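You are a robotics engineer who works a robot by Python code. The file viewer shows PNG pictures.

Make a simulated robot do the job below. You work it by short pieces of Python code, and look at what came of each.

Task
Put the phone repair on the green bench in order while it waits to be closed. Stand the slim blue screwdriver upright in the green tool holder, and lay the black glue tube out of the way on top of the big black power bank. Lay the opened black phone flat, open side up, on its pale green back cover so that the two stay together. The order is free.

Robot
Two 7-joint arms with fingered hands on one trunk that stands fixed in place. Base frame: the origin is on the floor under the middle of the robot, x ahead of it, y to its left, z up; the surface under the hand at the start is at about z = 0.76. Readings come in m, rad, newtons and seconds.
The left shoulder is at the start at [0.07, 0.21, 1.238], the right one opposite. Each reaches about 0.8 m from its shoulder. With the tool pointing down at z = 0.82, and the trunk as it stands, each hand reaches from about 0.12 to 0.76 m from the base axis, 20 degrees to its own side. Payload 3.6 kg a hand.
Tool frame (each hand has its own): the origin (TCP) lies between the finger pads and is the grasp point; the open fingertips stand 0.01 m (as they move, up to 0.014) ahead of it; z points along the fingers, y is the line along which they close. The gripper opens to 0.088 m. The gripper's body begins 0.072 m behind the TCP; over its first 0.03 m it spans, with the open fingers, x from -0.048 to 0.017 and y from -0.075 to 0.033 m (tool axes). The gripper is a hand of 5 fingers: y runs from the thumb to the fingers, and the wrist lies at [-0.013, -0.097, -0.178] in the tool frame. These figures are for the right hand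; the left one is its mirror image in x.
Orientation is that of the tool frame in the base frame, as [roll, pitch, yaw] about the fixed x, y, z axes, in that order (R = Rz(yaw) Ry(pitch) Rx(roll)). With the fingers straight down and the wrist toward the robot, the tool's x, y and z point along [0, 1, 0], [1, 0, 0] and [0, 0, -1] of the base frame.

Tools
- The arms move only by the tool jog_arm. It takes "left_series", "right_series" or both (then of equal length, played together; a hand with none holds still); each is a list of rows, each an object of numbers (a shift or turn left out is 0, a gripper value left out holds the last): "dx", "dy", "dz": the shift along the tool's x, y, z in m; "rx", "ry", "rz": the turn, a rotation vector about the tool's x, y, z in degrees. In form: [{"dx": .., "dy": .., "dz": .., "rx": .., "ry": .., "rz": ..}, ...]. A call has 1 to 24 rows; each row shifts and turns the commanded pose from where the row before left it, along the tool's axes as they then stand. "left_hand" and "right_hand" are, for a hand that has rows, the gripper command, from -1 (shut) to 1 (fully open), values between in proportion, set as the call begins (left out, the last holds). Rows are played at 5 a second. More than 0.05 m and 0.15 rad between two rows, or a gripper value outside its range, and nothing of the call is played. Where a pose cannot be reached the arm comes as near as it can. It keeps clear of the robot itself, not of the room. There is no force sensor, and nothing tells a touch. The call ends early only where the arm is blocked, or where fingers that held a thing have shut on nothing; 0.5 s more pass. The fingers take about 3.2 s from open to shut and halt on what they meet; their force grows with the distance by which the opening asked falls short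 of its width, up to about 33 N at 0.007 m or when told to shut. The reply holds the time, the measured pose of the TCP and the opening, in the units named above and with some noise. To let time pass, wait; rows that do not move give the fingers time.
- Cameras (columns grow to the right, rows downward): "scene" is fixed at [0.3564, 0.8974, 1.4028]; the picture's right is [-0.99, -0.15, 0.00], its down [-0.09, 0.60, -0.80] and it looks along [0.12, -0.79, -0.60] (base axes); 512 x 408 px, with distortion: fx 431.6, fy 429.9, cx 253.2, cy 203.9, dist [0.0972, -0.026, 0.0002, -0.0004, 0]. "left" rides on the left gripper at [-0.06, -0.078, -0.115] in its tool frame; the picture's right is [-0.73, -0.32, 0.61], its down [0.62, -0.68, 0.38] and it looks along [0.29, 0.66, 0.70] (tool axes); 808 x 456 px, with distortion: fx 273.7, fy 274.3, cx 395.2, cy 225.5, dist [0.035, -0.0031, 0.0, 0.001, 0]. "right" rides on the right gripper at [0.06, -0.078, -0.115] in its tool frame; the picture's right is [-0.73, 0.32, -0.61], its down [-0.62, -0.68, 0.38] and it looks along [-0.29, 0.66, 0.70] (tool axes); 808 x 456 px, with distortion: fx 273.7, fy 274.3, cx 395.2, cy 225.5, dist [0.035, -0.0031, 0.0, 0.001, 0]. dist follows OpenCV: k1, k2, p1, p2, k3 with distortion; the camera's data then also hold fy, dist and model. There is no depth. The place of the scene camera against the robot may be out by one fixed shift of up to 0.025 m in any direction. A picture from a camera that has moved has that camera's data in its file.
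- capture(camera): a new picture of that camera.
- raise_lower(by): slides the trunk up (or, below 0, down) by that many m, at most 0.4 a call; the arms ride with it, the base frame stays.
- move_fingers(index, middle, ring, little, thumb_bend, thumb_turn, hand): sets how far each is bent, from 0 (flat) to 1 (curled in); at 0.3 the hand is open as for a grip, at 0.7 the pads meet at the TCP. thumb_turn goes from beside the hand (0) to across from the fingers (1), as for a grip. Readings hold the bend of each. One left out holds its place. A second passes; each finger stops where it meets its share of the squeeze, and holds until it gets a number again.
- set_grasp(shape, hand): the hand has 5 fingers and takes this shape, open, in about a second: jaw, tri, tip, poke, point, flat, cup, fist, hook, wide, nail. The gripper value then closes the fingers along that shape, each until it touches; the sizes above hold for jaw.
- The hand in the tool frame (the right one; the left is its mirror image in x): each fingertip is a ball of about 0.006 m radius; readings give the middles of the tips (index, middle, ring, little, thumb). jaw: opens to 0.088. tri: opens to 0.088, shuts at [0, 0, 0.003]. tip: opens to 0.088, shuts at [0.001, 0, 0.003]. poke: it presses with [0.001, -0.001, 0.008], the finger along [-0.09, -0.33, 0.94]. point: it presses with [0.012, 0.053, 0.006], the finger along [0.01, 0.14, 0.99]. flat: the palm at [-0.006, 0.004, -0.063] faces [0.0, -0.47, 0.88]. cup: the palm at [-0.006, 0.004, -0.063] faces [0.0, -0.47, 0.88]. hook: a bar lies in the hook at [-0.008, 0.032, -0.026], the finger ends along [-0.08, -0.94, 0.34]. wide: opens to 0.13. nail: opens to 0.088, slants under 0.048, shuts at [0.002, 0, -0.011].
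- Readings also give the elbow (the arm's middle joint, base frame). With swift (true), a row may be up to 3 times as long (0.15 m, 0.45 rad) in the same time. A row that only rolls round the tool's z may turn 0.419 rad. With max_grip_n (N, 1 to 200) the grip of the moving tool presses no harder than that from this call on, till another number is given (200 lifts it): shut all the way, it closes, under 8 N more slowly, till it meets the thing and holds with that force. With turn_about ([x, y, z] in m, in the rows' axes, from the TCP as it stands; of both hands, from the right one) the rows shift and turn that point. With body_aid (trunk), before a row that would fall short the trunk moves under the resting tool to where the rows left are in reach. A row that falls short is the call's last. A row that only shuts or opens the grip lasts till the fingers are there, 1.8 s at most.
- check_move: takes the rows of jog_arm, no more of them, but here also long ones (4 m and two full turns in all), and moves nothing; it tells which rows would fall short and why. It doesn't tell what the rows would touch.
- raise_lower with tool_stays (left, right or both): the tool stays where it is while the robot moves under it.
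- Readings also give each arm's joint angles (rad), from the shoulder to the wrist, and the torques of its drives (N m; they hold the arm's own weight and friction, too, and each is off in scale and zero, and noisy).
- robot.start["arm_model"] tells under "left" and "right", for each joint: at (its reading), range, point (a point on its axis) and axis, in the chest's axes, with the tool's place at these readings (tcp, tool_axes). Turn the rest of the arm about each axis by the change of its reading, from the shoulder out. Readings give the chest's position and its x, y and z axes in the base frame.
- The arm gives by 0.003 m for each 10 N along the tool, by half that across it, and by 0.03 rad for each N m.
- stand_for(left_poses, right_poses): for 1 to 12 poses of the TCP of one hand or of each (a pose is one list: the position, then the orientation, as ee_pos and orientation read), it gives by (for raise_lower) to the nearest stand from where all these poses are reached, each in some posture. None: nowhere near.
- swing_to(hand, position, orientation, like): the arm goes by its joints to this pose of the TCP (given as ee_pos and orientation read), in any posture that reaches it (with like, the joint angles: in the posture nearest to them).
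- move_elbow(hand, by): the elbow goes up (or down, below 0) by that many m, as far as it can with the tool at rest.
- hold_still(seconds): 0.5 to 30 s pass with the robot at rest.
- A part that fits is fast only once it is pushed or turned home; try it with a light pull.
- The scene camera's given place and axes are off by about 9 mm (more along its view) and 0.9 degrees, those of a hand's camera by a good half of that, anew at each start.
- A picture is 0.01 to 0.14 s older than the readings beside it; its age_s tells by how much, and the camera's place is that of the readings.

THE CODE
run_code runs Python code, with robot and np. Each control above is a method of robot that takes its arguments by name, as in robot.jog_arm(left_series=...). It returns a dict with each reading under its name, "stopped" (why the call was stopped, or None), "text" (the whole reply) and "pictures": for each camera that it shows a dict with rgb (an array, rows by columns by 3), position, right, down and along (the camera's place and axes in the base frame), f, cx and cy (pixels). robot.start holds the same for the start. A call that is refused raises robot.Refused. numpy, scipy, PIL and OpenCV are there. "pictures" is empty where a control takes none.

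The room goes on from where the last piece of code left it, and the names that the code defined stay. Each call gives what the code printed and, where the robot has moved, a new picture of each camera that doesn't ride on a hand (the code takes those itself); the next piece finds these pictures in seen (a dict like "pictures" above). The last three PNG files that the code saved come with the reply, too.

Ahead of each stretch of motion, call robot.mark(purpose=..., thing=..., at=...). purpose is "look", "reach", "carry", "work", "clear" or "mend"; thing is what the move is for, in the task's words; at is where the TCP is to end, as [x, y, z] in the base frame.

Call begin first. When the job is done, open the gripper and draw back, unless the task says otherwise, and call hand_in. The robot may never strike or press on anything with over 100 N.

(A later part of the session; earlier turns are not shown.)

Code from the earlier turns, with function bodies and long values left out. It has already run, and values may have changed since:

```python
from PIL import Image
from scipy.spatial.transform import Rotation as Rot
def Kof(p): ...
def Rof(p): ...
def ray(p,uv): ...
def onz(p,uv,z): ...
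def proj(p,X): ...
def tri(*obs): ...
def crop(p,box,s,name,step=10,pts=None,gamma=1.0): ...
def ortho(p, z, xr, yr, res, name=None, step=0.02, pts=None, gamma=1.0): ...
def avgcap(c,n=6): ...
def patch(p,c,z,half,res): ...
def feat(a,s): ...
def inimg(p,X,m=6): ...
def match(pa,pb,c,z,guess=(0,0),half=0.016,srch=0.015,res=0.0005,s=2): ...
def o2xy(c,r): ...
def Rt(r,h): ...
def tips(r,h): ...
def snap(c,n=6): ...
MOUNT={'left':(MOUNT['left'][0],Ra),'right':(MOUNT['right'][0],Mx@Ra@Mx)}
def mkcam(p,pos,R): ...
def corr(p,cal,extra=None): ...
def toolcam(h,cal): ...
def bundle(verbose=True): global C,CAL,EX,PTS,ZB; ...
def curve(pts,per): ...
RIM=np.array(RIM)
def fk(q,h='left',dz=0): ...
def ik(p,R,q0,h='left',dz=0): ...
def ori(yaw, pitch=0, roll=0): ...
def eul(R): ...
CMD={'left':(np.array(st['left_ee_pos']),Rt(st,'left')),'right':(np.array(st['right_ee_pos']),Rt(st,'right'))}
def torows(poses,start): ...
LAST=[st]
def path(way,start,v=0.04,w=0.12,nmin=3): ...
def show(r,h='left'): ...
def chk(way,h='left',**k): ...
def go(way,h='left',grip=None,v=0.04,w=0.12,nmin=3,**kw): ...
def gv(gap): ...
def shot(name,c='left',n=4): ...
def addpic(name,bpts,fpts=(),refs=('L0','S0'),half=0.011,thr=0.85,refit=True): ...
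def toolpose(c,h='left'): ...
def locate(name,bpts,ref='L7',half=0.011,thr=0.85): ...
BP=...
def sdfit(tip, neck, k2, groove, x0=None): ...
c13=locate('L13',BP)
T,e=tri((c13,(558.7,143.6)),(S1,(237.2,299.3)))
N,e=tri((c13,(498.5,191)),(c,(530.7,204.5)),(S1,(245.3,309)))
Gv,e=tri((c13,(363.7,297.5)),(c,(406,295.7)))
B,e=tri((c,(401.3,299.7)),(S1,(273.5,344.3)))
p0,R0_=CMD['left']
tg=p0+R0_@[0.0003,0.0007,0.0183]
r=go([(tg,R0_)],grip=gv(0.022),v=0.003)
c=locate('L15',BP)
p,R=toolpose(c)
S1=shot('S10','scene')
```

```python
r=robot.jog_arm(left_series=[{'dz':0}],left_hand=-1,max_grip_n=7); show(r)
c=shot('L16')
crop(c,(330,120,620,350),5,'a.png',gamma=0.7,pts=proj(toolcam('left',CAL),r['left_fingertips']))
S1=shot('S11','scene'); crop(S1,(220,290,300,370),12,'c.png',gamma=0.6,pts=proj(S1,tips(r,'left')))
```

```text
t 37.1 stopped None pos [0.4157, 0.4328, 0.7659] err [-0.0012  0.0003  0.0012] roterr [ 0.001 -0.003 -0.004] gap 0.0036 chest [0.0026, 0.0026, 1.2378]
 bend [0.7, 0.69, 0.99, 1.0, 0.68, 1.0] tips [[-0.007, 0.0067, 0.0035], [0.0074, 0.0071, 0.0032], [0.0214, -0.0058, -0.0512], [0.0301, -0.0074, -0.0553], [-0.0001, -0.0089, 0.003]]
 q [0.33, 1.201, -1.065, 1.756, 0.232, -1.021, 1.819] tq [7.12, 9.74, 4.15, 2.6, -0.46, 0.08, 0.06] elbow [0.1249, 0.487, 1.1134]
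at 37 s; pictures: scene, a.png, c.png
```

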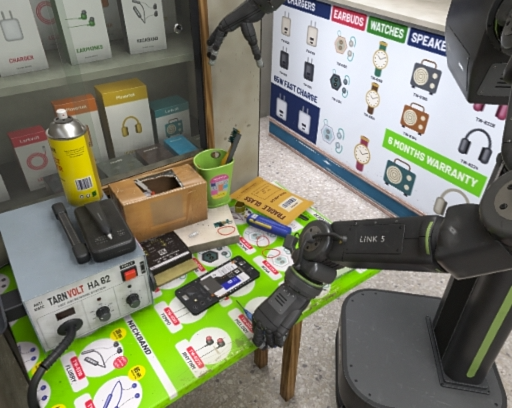

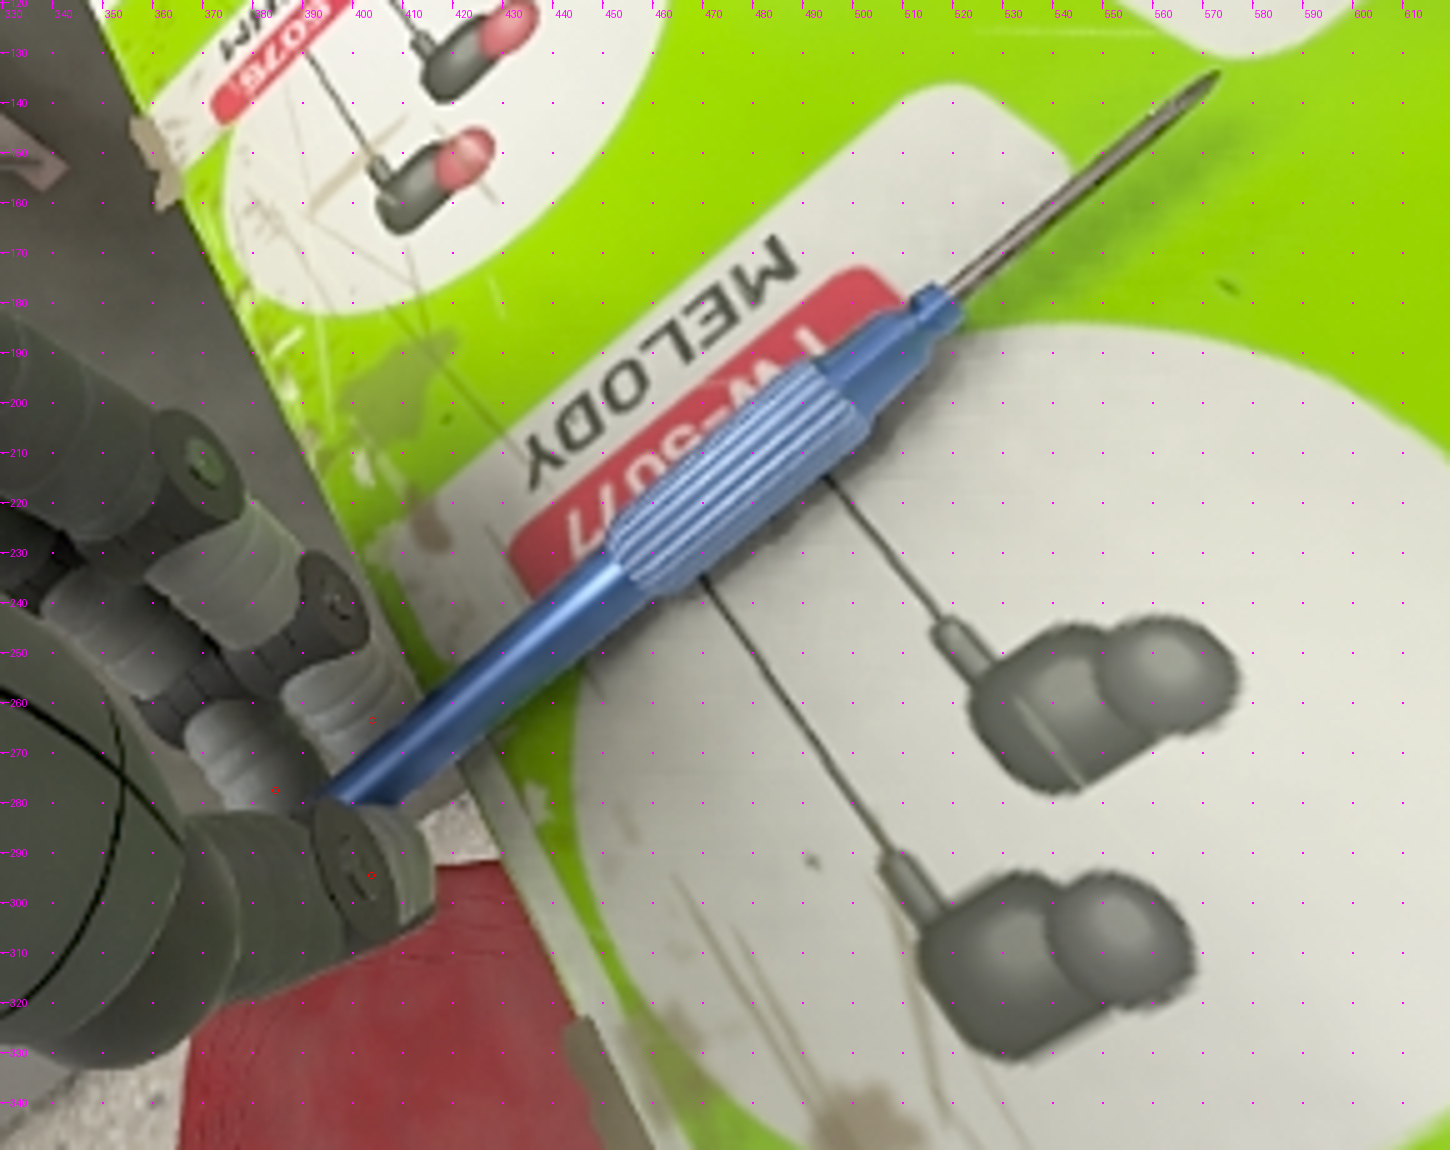

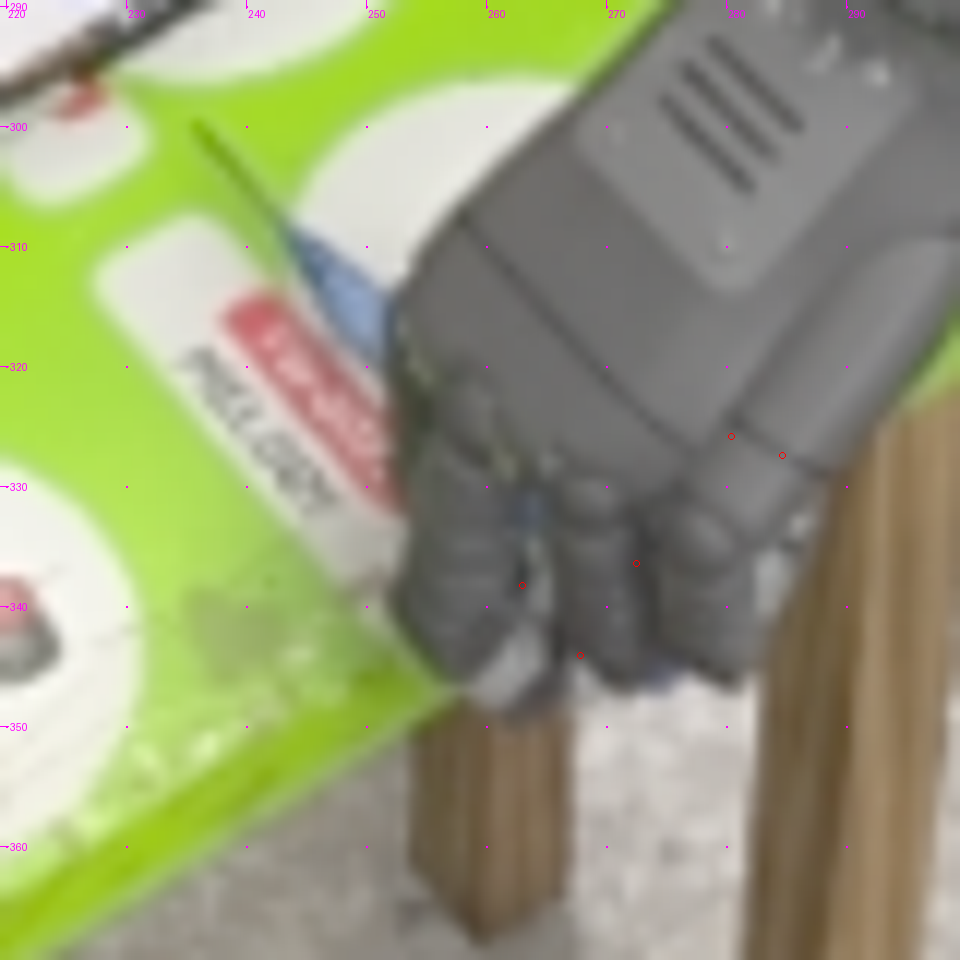

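```python
p0,R0_=CMD['left']
TIPT=np.array([-0.103,0.001,-0.001])
w1=[(p0+[0.001,-0.001,0.012],R0_),((0.432,0.417,0.805),ori(43,0,4))]
w2=[((0.48,0.36,0.90),ori(0,0,25)),((0.53,0.25,0.985),ori(-60,0,55)),((0.572,0.145,1.022),ori(-105,0,78)),((0.606,0.073,1.022),ori(-130,0,84))]
w3=[((0.61,0.069,0.915),ori(-130,0,84))]
o1,_=path(w1,CMD['left'],v=0.012); o2,_=path(w2,o1[-1],v=0.04,w=0.12); o3,_=path(w3,o2[-1],v=0.02)
print(len(o1),len(o2),len(o3))
q=np.array(LAST[0]['left_joint angles'])
for p_,R_ in (o1+o2+o3):
    q,e=ik(p_,R_,q); J=fk(q)[2]; print(p_.round(3),'tip',(p_+R_@TIPT).round(3),'cam',(p_+R_@MOUNT['left'][0]).round(3),'wr',J[5].round(2),q.round(1),round(e,3))
al=[o1[-1]]+o2[1::2]+[o2[-1],o3[-1]]
print(len(al),robot.check_move(left_series=torows(al,CMD['left']))['text'])
```

```text
6 28 7
[0.417 0.432 0.769] tip [0.49 0.36 0.77] cam [0.404 0.335 0.884] wr [0.34 0.37 0.95] [ 0.3  1.2 -1.1  1.8  0.3 -1.   1.8] 0.0
[0.418 0.431 0.777] tip [0.491 0.359 0.778] cam [0.405 0.334 0.892] wr [0.34 0.37 0.96] [ 0.3  1.2 -1.1  1.8  0.3 -1.   1.8] 0.0
[0.421 0.428 0.788] tip [0.494 0.356 0.788] cam [0.408 0.33  0.903] wr [0.34 0.37 0.97] [ 0.4  1.2 -1.1  1.8  0.3 -1.1  1.8] 0.0
[0.426 0.423 0.797] tip [0.498 0.35  0.794] cam [0.414 0.323 0.91 ] wr [0.35 0.36 0.98] [ 0.4  1.2 -1.   1.8  0.3 -1.1  1.7] 0.0
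[0.43  0.419 0.802] tip [0.501 0.345 0.798] cam [0.419 0.317 0.914] wr [0.36 0.35 0.98] [ 0.4  1.2 -1.   1.8  0.3 -1.2  1.7] 0.0
[0.432 0.417 0.805] tip [0.503 0.342 0.799] cam [0.421 0.314 0.916] wr [0.36 0.35 0.98] [ 0.4  1.2 -1.   1.8  0.3 -1.2  1.7] 0.0
[0.435 0.414 0.811] tip [0.502 0.337 0.802] cam [0.421 0.31  0.92 ] wr [0.36 0.35 0.99] [ 0.4  1.2 -1.1  1.8  0.3 -1.2  1.6] 0.0
[0.44  0.409 0.822] tip [0.501 0.327 0.809] cam [0.421 0.303 0.927] wr [0.37 0.34 1.  ] [ 0.5  1.2 -1.1  1.9  0.3 -1.2  1.5] 0.0
[0.448 0.401 0.838] tip [0.497 0.313 0.818] cam [0.419 0.292 0.939] wr [0.37 0.33 1.01] [ 0.5  1.2 -1.1  1.9  0.4 -1.2  1.4] 0.0
[0.456 0.393 0.853] tip [0.493 0.3   0.828] cam [0.416 0.282 0.949] wr [0.38 0.33 1.03] [ 0.6  1.2 -1.1  1.9  0.4 -1.2  1.2] 0.0
[0.463 0.384 0.868] tip [0.489 0.289 0.837] cam [0.413 0.274 0.959] wr [0.38 0.32 1.04] [ 0.6  1.2 -1.1  2.   0.4 -1.3  1.1] 0.0
[0.47  0.374 0.882] tip [0.485 0.279 0.845] cam [0.409 0.266 0.968] wr [0.38 0.31 1.05] [ 0.7  1.2 -1.1  2.   0.4 -1.3  1. ] 0.0
[0.477 0.364 0.895] tip [0.482 0.27  0.854] cam [0.404 0.26  0.976] wr [0.38 0.3  1.06] [ 0.7  1.2 -1.1  2.   0.4 -1.3  0.9] 0.0
[0.483 0.354 0.906] tip [0.479 0.262 0.862] cam [0.399 0.254 0.982] wr [0.38 0.29 1.07] [ 0.7  1.2 -1.1  2.   0.3 -1.2  0.8] 0.0
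[0.489 0.343 0.918] tip [0.476 0.254 0.869] cam [0.393 0.25  0.987] wr [0.38 0.29 1.08] [ 0.7  1.2 -1.1  2.1  0.3 -1.2  0.8] 0.0
[0.495 0.332 0.928] tip [0.473 0.247 0.875] cam [0.386 0.248 0.991] wr [0.37 0.28 1.08] [ 0.7  1.2 -1.2  2.1  0.3 -1.2  0.7] 0.0
[0.501 0.32  0.939] tip [0.47  0.242 0.88 ] cam [0.381 0.247 0.994] wr [0.37 0.28 1.09] [ 0.8  1.2 -1.2  2.1  0.2 -1.1  0.6] 0.0
[0.506 0.308 0.949] tip [0.468 0.237 0.884] cam [0.376 0.247 0.996] wr [0.36 0.27 1.09] [ 0.8  1.2 -1.2  2.2  0.2 -1.1  0.5] 0.0
[0.511 0.296 0.958] tip [0.468 0.233 0.889] cam [0.373 0.248 0.998] wr [0.36 0.27 1.09] [ 0.8  1.2 -1.2  2.2  0.2 -1.   0.4] 0.0
[0.516 0.283 0.966] tip [0.469 0.229 0.893] cam [0.372 0.25  0.999] wr [0.36 0.27 1.09] [ 0.8  1.2 -1.2  2.2  0.2 -0.9  0.3] 0.0
[0.522 0.269 0.975] tip [0.471 0.225 0.896] cam [0.374 0.252 1.   ] wr [0.36 0.27 1.1 ] [ 0.8  1.2 -1.2  2.2  0.1 -0.9  0.2] 0.0
[0.527 0.256 0.982] tip [0.476 0.221 0.9  ] cam [0.377 0.253 1.001] wr [0.36 0.27 1.1 ] [ 0.8  1.2 -1.3  2.2  0.1 -0.8  0.2] 0.0
[0.533 0.242 0.989] tip [0.482 0.216 0.903] cam [0.383 0.254 1.002] wr [0.36 0.26 1.1 ] [ 0.9  1.2 -1.3  2.2  0.1 -0.7  0.1] 0.0
[0.539 0.228 0.996] tip [0.491 0.21  0.907] cam [0.39  0.255 1.001] wr [0.37 0.27 1.1 ] [ 0.9  1.2 -1.3  2.2  0.1 -0.6  0. ] 0.0
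[0.545 0.214 1.004] tip [0.501 0.202 0.911] cam [0.4   0.258 0.999] wr [0.37 0.27 1.09] [ 0.9  1.2 -1.3  2.1  0.  -0.5 -0. ] 0.0
[0.55  0.199 1.01 ] tip [0.512 0.193 0.915] cam [0.412 0.259 0.997] wr [0.38 0.27 1.09] [ 0.9  1.2 -1.3  2.1 -0.1 -0.4 -0. ] 0.0
[0.556 0.183 1.016] tip [0.524 0.181 0.918] cam [0.428 0.26  0.994] wr [0.39 0.28 1.08] [ 0.9  1.2 -1.3  2.  -0.1 -0.2 -0.1] 0.0
[0.563 0.167 1.02 ] tip [0.536 0.168 0.921] cam [0.446 0.258 0.991] wr [0.41 0.28 1.08] [ 0.9  1.1 -1.2  2.  -0.1 -0.1 -0.1] 0.0
[0.57  0.149 1.022] tip [0.548 0.153 0.922] cam [0.466 0.254 0.988] wr [0.43 0.28 1.07] [ 0.9  1.1 -1.3  1.9 -0.2  0.1 -0.1] 0.0
[0.578 0.131 1.022] tip [0.559 0.137 0.921] cam [0.489 0.247 0.985] wr [0.45 0.28 1.07] [ 1.   1.  -1.3  1.8 -0.2  0.2 -0.1] 0.0
[0.588 0.11  1.022] tip [0.572 0.118 0.92 ] cam [0.514 0.236 0.981] wr [0.48 0.28 1.06] [ 1.   0.9 -1.3  1.7 -0.2  0.4 -0.1] 0.0
[0.597 0.092 1.022] tip [0.584 0.099 0.92 ] cam [0.538 0.225 0.978] wr [0.5  0.27 1.06] [ 1.   0.8 -1.3  1.5 -0.2  0.6 -0.1] 0.0
[0.603 0.079 1.022] tip [0.592 0.086 0.92 ] cam [0.555 0.215 0.976] wr [0.52 0.26 1.05] [ 1.   0.8 -1.3  1.4 -0.2  0.7 -0.1] 0.0
[0.606 0.073 1.022] tip [0.596 0.08  0.92 ] cam [0.564 0.21  0.974] wr [0.53 0.26 1.05] [ 1.1  0.7 -1.3  1.4 -0.2  0.7 -0.2] 0.0
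[0.606 0.073 1.014] tip [0.597 0.08  0.912] cam [0.564 0.21  0.967] wr [0.53 0.26 1.05] [ 1.   0.7 -1.3  1.3 -0.2  0.8 -0.2] 0.0
[0.607 0.072 0.999] tip [0.597 0.079 0.897] cam [0.565 0.209 0.952] wr [0.53 0.26 1.03] [ 1.   0.7 -1.3  1.3 -0.2  0.8 -0.2] 0.0
[0.608 0.071 0.977] tip [0.598 0.078 0.874] cam [0.565 0.209 0.929] wr [0.54 0.26 1.01] [ 1.   0.7 -1.3  1.2 -0.2  0.8 -0.3] 0.0
[0.609 0.07  0.954] tip [0.599 0.077 0.852] cam [0.566 0.208 0.906] wr [0.54 0.26 0.99] [ 0.9  0.6 -1.3  1.2 -0.2  0.8 -0.3] 0.0
[0.609 0.07  0.934] tip [0.6   0.077 0.832] cam [0.567 0.207 0.887] wr [0.54 0.26 0.97] [ 0.9  0.6 -1.3  1.1 -0.2  0.9 -0.3] 0.0
[0.61  0.069 0.921] tip [0.6   0.076 0.819] cam [0.567 0.207 0.874] wr [0.54 0.26 0.95] [ 0.9  0.6 -1.3  1.  -0.2  0.9 -0.4] 0.0
[0.61  0.069 0.915] tip [0.6   0.076 0.813] cam [0.568 0.206 0.867] wr [0.54 0.26 0.95] [ 0.9  0.6 -1.3  1.  -0.2  0.9 -0.4] 0.0
17 every row is in reach
left fingertips at the last pose, as now bent (base frame): [[0.606, 0.063, 0.909], [0.607, 0.062, 0.923], [0.575, 0.105, 0.942], [0.573, 0.108, 0.952], [0.616, 0.075, 0.916]]
at 37 s; pictures: scene
```

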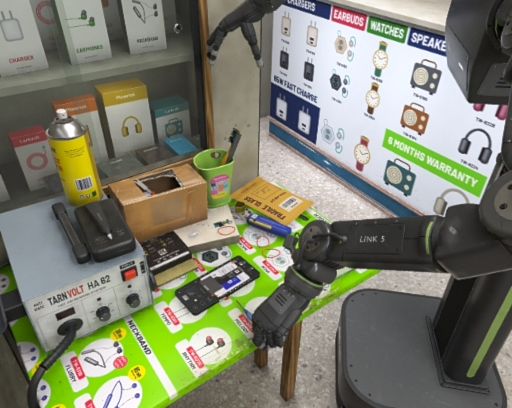

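```python
robot.mark(purpose='carry',thing='slim blue screwdriver',at=[0.61,0.069,0.915])
w1=[(p0+[0.001,-0.001,0.012],R0_),((0.436,0.413,0.808),ori(37,0,7))]
r=go(w1,v=0.012,w=0.06)
c=shot('L17')
crop(c,(330,120,620,350),5,'a.png',gamma=0.7,pts=proj(toolcam('left',CAL),r['left_fingertips']))
S1=shot('S12','scene'); crop(S1,(210,260,310,360),10,'c.png',gamma=0.6,pts=proj(S1,tips(r,'left')))
```

```text
t 38.9 stopped None pos [0.4341, 0.4136, 0.8099] err [-0.0019  0.0006  0.0019] roterr [-0.001  0.001  0.001] gap 0.0036 chest [0.0028, 0.0024, 1.2376]
 bend [0.69, 0.69, 1.0, 1.0, 0.68, 1.0] tips [[-0.0083, 0.0073, 0.0026], [0.0074, 0.0071, 0.0032], [0.0209, -0.0036, -0.0536], [0.0305, -0.0063, -0.0583], [-0.0001, -0.0089, 0.003]]
 q [0.476, 1.21, -1.103, 1.855, 0.33, -1.173, 1.583] tq [8.19, 8.44, 4.3, 2.09, -0.5, -0.02, -0.02] elbow [0.1429, 0.4843, 1.1249]
at 39 s; pictures: scene, a.png, c.png
```

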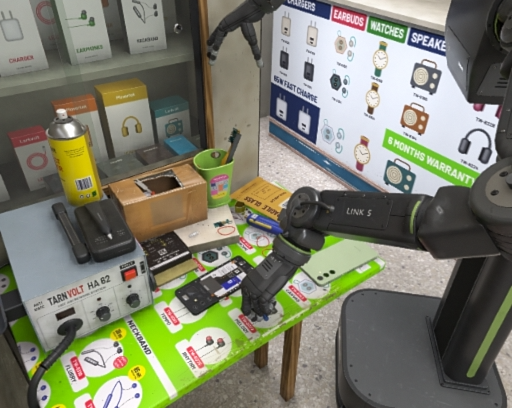

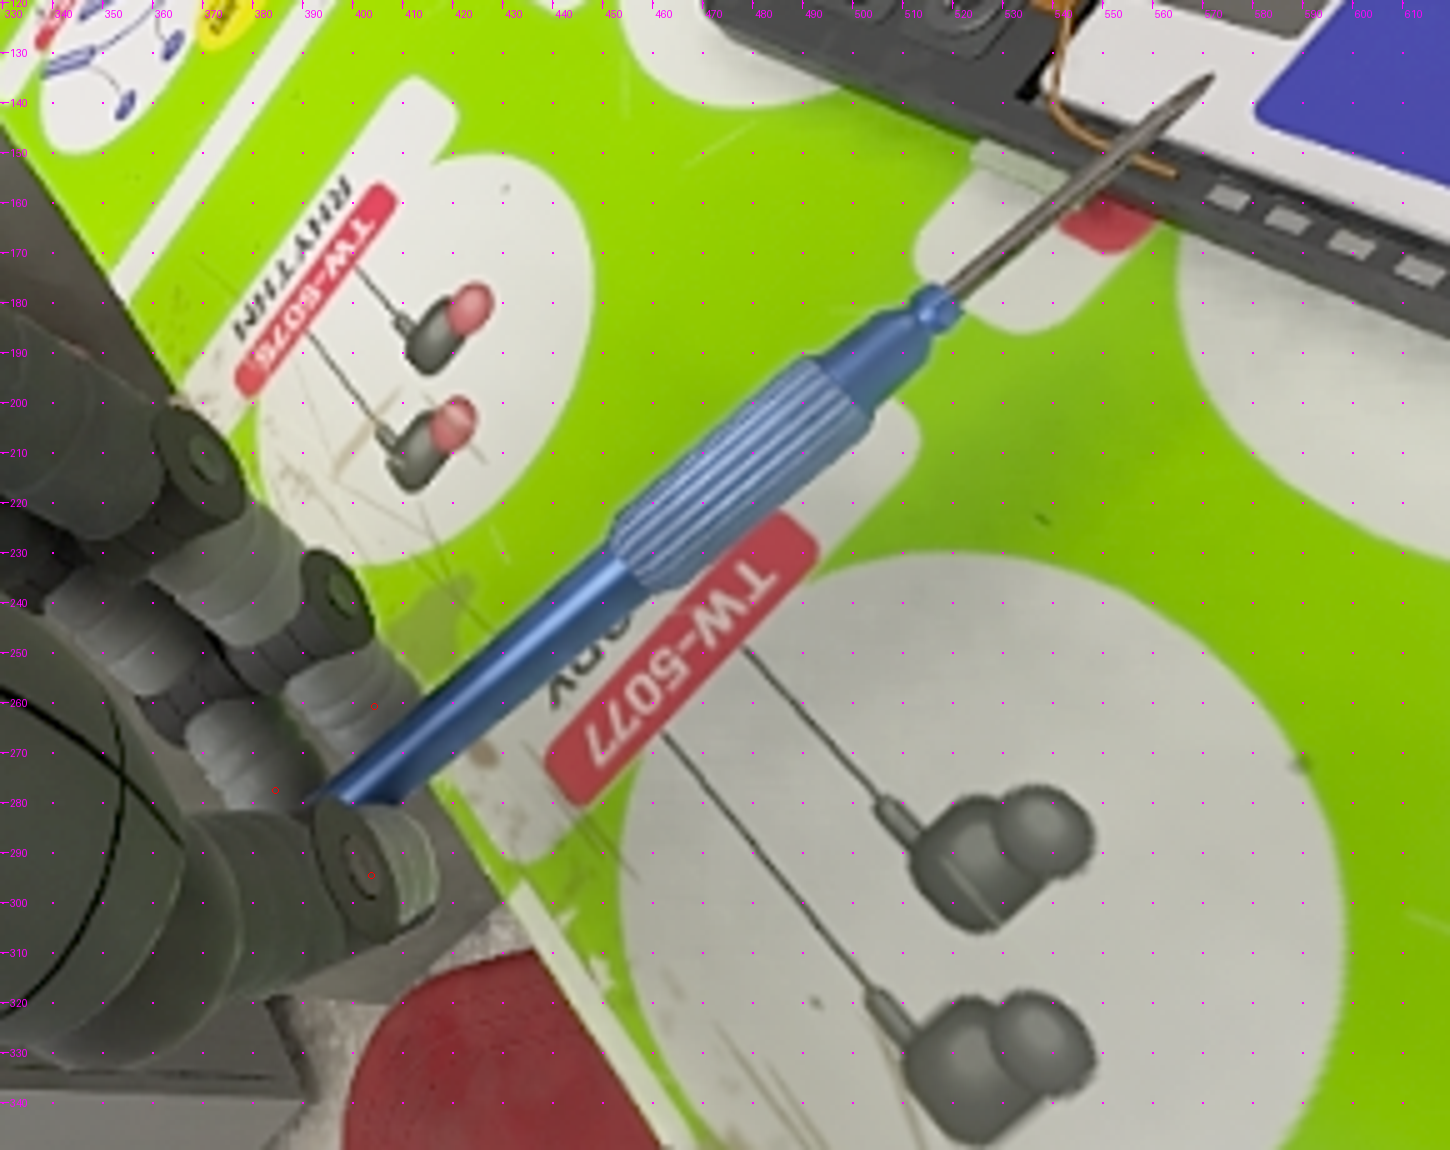

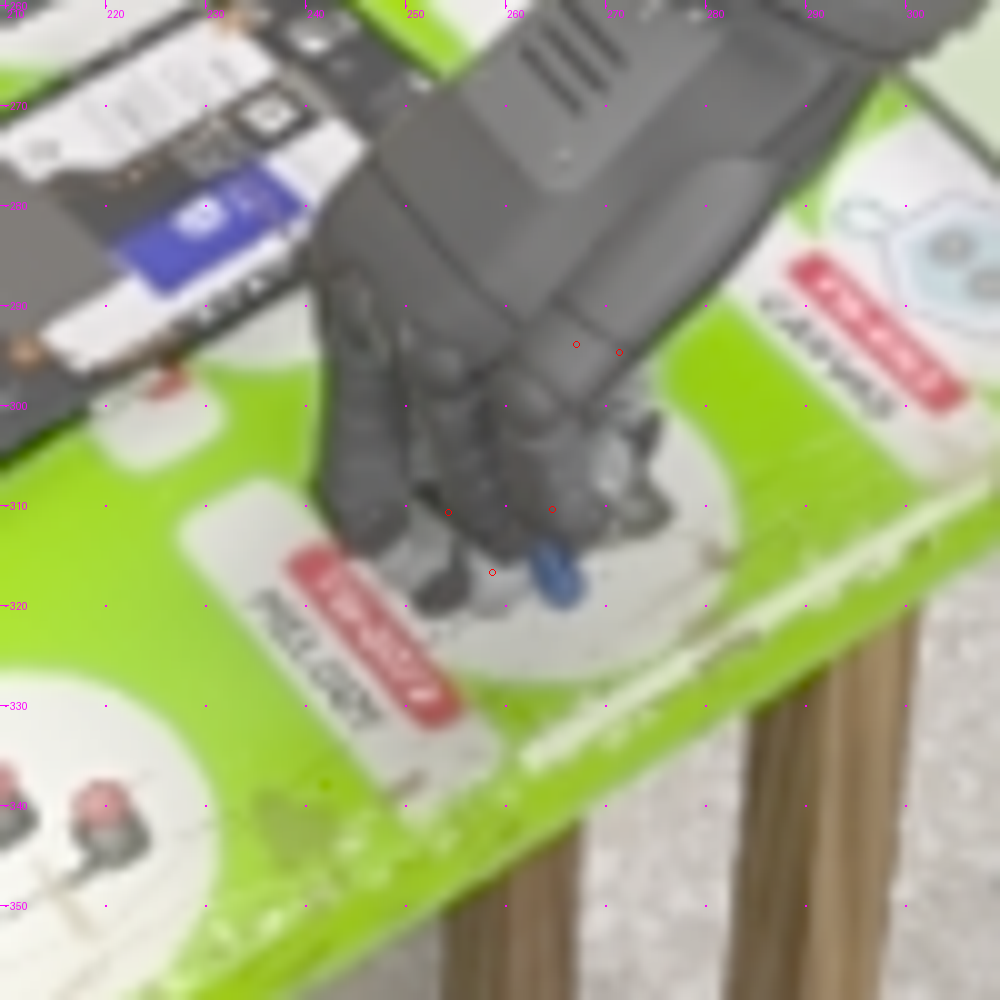

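```python
w2=[((0.48,0.36,0.90),ori(0,0,26)),((0.53,0.25,0.985),ori(-58,0,55)),((0.572,0.145,1.022),ori(-102,0,77)),((0.608,0.071,1.022),ori(-128,0,84))]
o2,rows=path(w2,CMD['left'],v=0.04,w=0.14); print(len(rows))
t=robot.check_move(left_series=rows[:24]); print(t['text'])
if len(rows)<=24 and t['text'].startswith('every'):
    r=go(w2,v=0.04,w=0.14)
    c=shot('L18'); Image.fromarray((255*(c['rgb']/255.)**0.8).astype(np.uint8)).resize((1616,912),Image.LANCZOS).save('l.png')
    cr=shot('R1','right'); crop(cr,(190,130,400,350),6,'b.png',gamma=0.7)
    S1=shot('S13','scene'); crop(S1,(150,60,290,220),8,'c.png',gamma=0.7,pts=proj(S1,tips(r,'left')))
```

```text
26
every row is in reach
left fingertips at the last pose, as now bent (base frame): [[0.595, 0.083, 1.014], [0.596, 0.082, 1.029], [0.556, 0.12, 1.051], [0.554, 0.123, 1.061], [0.603, 0.097, 1.023]]
at 39 s; pictures: scene
```

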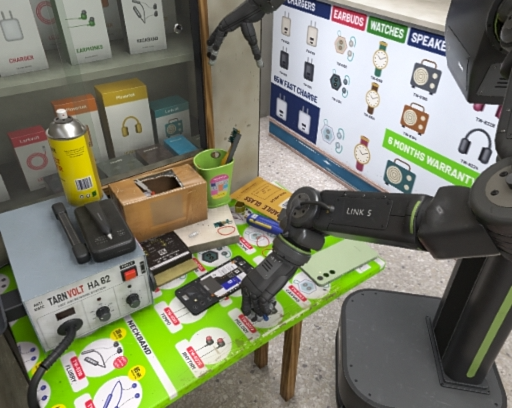

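```python
w2=[((0.48,0.36,0.90),ori(0,0,26)),((0.53,0.25,0.985),ori(-52,0,53)),((0.572,0.145,1.022),ori(-92,0,74)),((0.609,0.072,1.022),ori(-116,0,84))]
o2,rows=path(w2,CMD['left'],v=0.04,w=0.14); print(len(rows))
t=robot.check_move(left_series=rows[:24]); print(t['text'])
if len(rows)<=24 and t['text'].startswith('every'):
    r=go(w2,v=0.04,w=0.14)
    c=shot('L18'); Image.fromarray((255*(c['rgb']/255.)**0.8).astype(np.uint8)).resize((1616,912),Image.LANCZOS).save('l.png')
    cr=shot('R1','right'); crop(cr,(190,130,400,350),6,'b.png',gamma=0.7)
    S1=shot('S13','scene'); crop(S1,(150,60,290,220),8,'c.png',gamma=0.7,pts=proj(S1,tips(r,'left')))
```

```text
24
every row is in reach
left fingertips at the last pose, as now bent (base frame): [[0.606, 0.065, 1.015], [0.608, 0.064, 1.03], [0.563, 0.098, 1.049], [0.561, 0.101, 1.06], [0.613, 0.079, 1.023]]
t 44.3 stopped None pos [0.6083, 0.0733, 1.0246] err [-0.0007  0.0013  0.0026] roterr [ 0.002 -0.001  0.001] gap 0.0043 chest [0.0028, 0.0009, 1.2375]
 bend [0.68, 0.69, 1.0, 1.0, 0.68, 1.0] tips [[-0.0083, 0.0073, 0.0026], [0.0074, 0.0069, 0.0035], [0.0209, -0.0036, -0.0536], [0.0306, -0.0051, -0.0586], [-0.0008, -0.008, 0.0015]]
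 q [0.99, 0.82, -1.321, 1.611, -0.169, 0.337, -0.211] tq [13.62, 2.62, 5.47, 2.5, 0.12, 0.27, 0.0] elbow [0.2667, 0.4144, 1.1189]
at 44 s; pictures: scene, l.png, b.png, c.png
```

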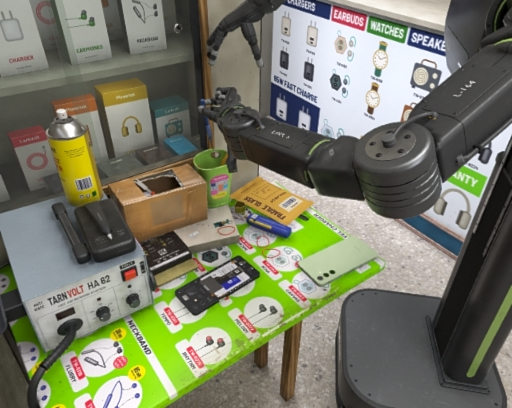

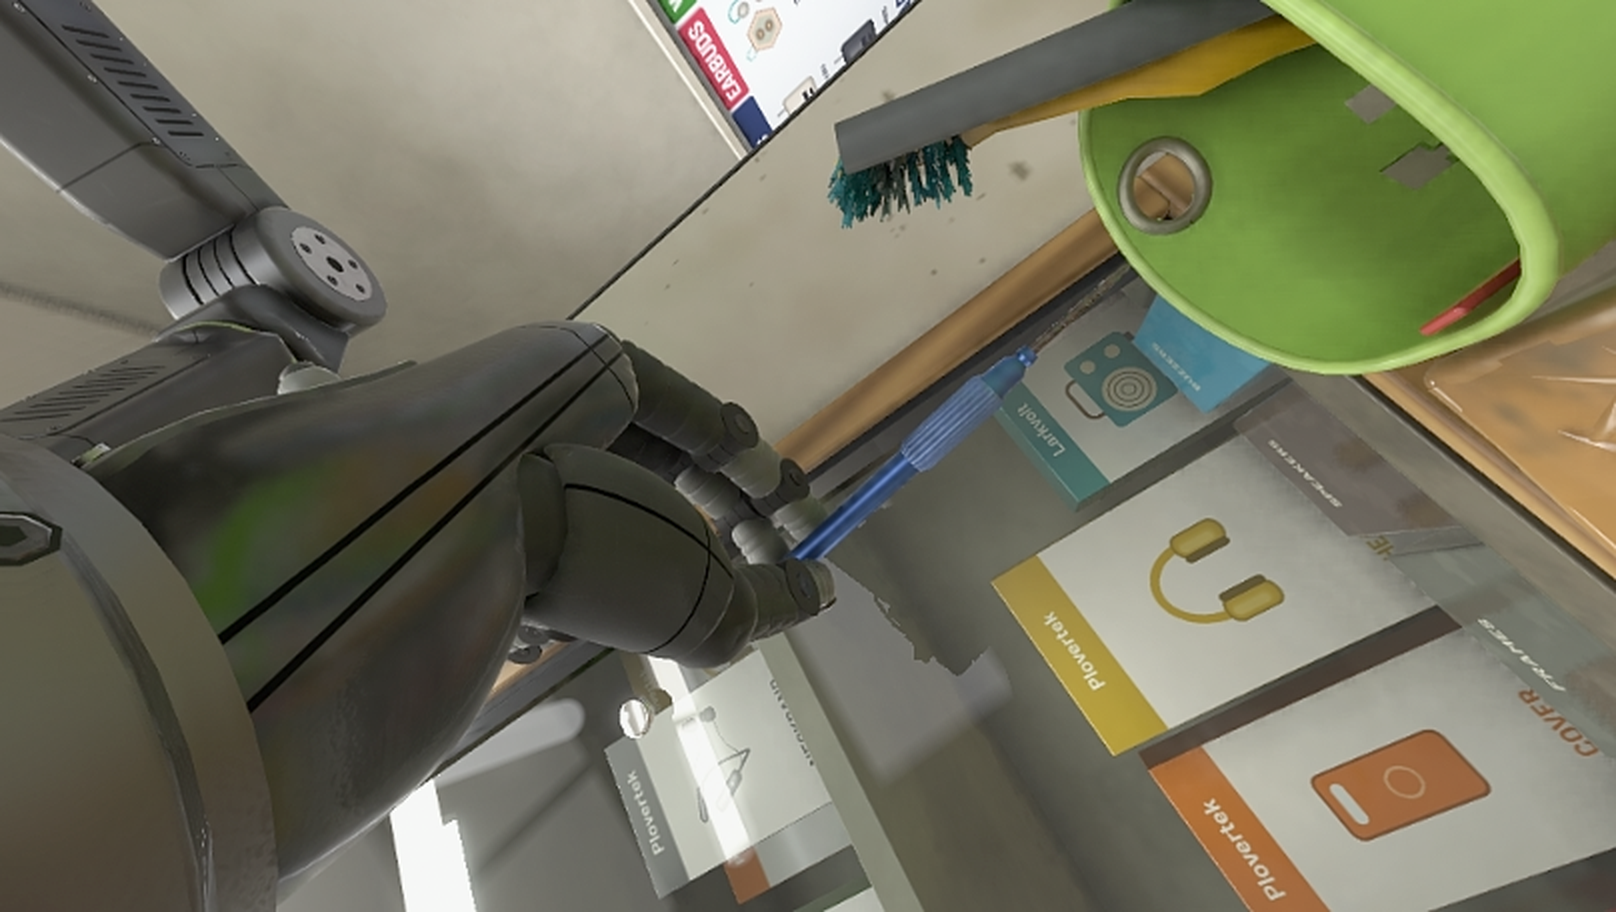

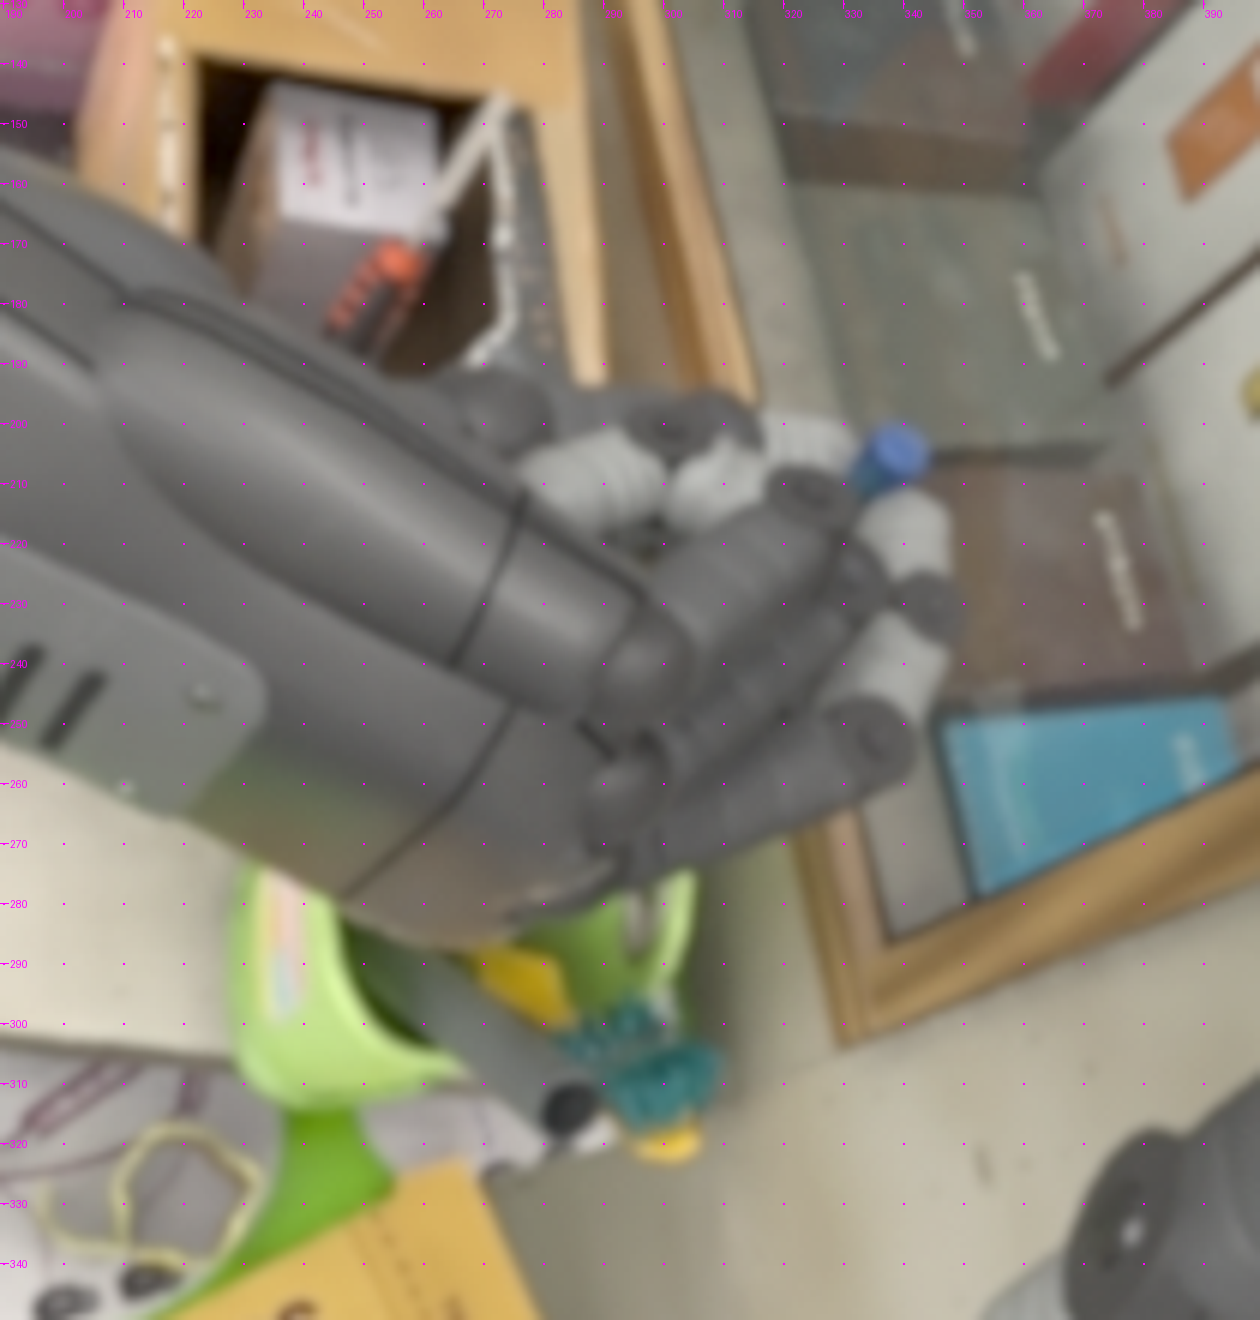

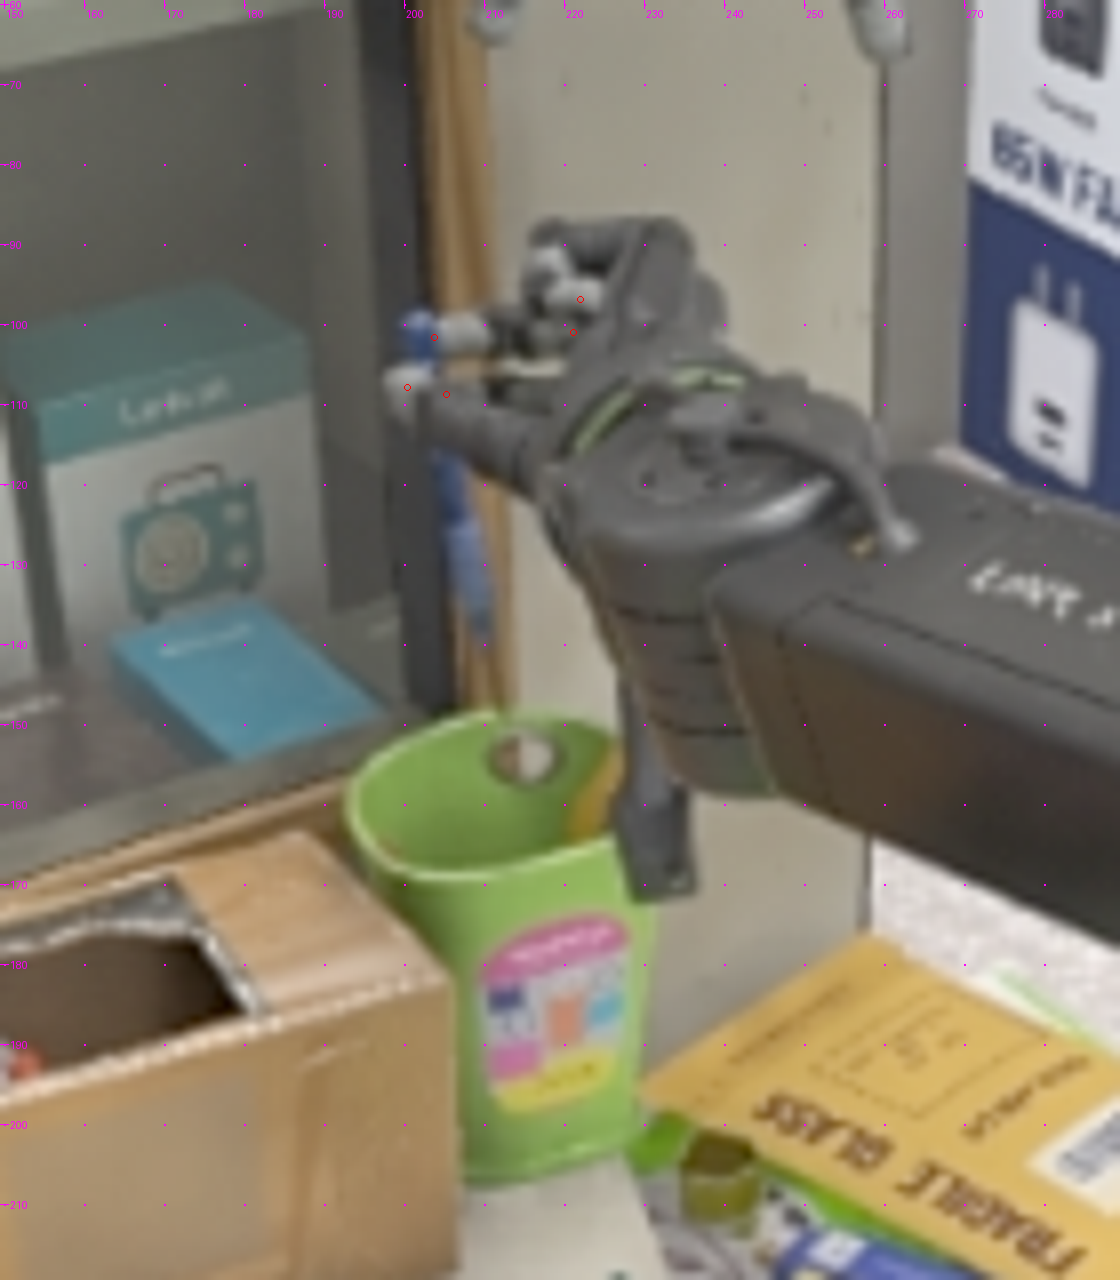

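```python
crop(c,(470,110,600,220),9,'a.png',gamma=0.8)
p,R=toolpose(c); print(p)
Bc,e=tri((S1,(202,99.5)),(cr,(339.5,204.5))); print('cap',Bc,e,R.T@(Bc-p))
N,e=tri((S1,(210,139.5)),(c,(513,178))); print('neck',N,e,R.T@(N-p),np.linalg.norm(N-Bc))
dd=(N-Bc)/np.linalg.norm(N-Bc); T=N+dd*0.0277; print('tip',T,R.T@(T-p),proj(c,T))
r_=C['R0']
def line2(pa,a1,a2,pb,b1,b2):
    oa,d1=ray(pa,a1);_,d2=ray(pa,a2);na=np.cross(d1,d2); ob,d1=ray(pb,b1);_,d2=ray(pb,b2);nb=np.cross(d1,d2)
    return lambda z: np.linalg.solve(np.array([na,nb,[0,0,1]]),[na@oa,nb@ob,z])
red=line2(c,(712,166),(758,137),r_,(268,235),(249.5,267))
grey=line2(c,(419,73),(600,12),r_,(284.8,314.3),(253,286))
yel=line2(c,(505,62),(645,18),r_,(281,296),(255,274))
for z in (0.79,0.81,0.85,0.89,0.92,0.95): print(z,red(z),grey(z),yel(z))
print('hole',tri((c,(582,92.5)),(C['S0'],(214.8,153.7)),(r_,(297.3,280))),'red top',tri((c,(712,166)),(C['L0'],(616.5,35))))
crop(c,(500,0,808,220),5,'b.png',gamma=0.8,step=20,pts=proj(c,RIM))
```

```text
[0.607  0.0722 1.0239]
cap [0.6117 0.0703 1.0387] [0.0007, 0.0007] [ 0.0153 -0.0005  0.0035]
neck [0.5978 0.0731 0.9481] [0.0005, 0.0005] [-0.0762  0.0035 -0.0006] 0.09168032256055968
tip [0.5936 0.0739 0.9208] [-0.1038  0.0047 -0.0019] [[569.2415 130.5249]]
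0.79 [0.6214 0.0949 0.79  ] [0.6082 0.145  0.79  ] [0.6146 0.1025 0.79  ]
0.81 [0.6215 0.0962 0.81  ] [0.5996 0.1313 0.81  ] [0.6062 0.0913 0.81  ]
0.85 [0.6216 0.0986 0.85  ] [0.5825 0.1039 0.85  ] [0.5893 0.069  0.85  ]
0.89 [0.6217 0.1011 0.89  ] [0.5653 0.0764 0.89  ] [0.5723 0.0466 0.89  ]
0.92 [0.6218 0.1029 0.92  ] [0.5524 0.0559 0.92  ] [0.5597 0.0298 0.92  ]
0.95 [0.6219 0.1048 0.95  ] [0.5396 0.0353 0.95  ] [0.547 0.013 0.95 ]
hole (array([0.5966, 0.0421, 0.8941]), [0.0003, 0.0003, 0.0001]) red top (array([0.6209, 0.1024, 0.9006]), [0.0001, 0.0001])
at 44 s; pictures: a.png, b.png
```

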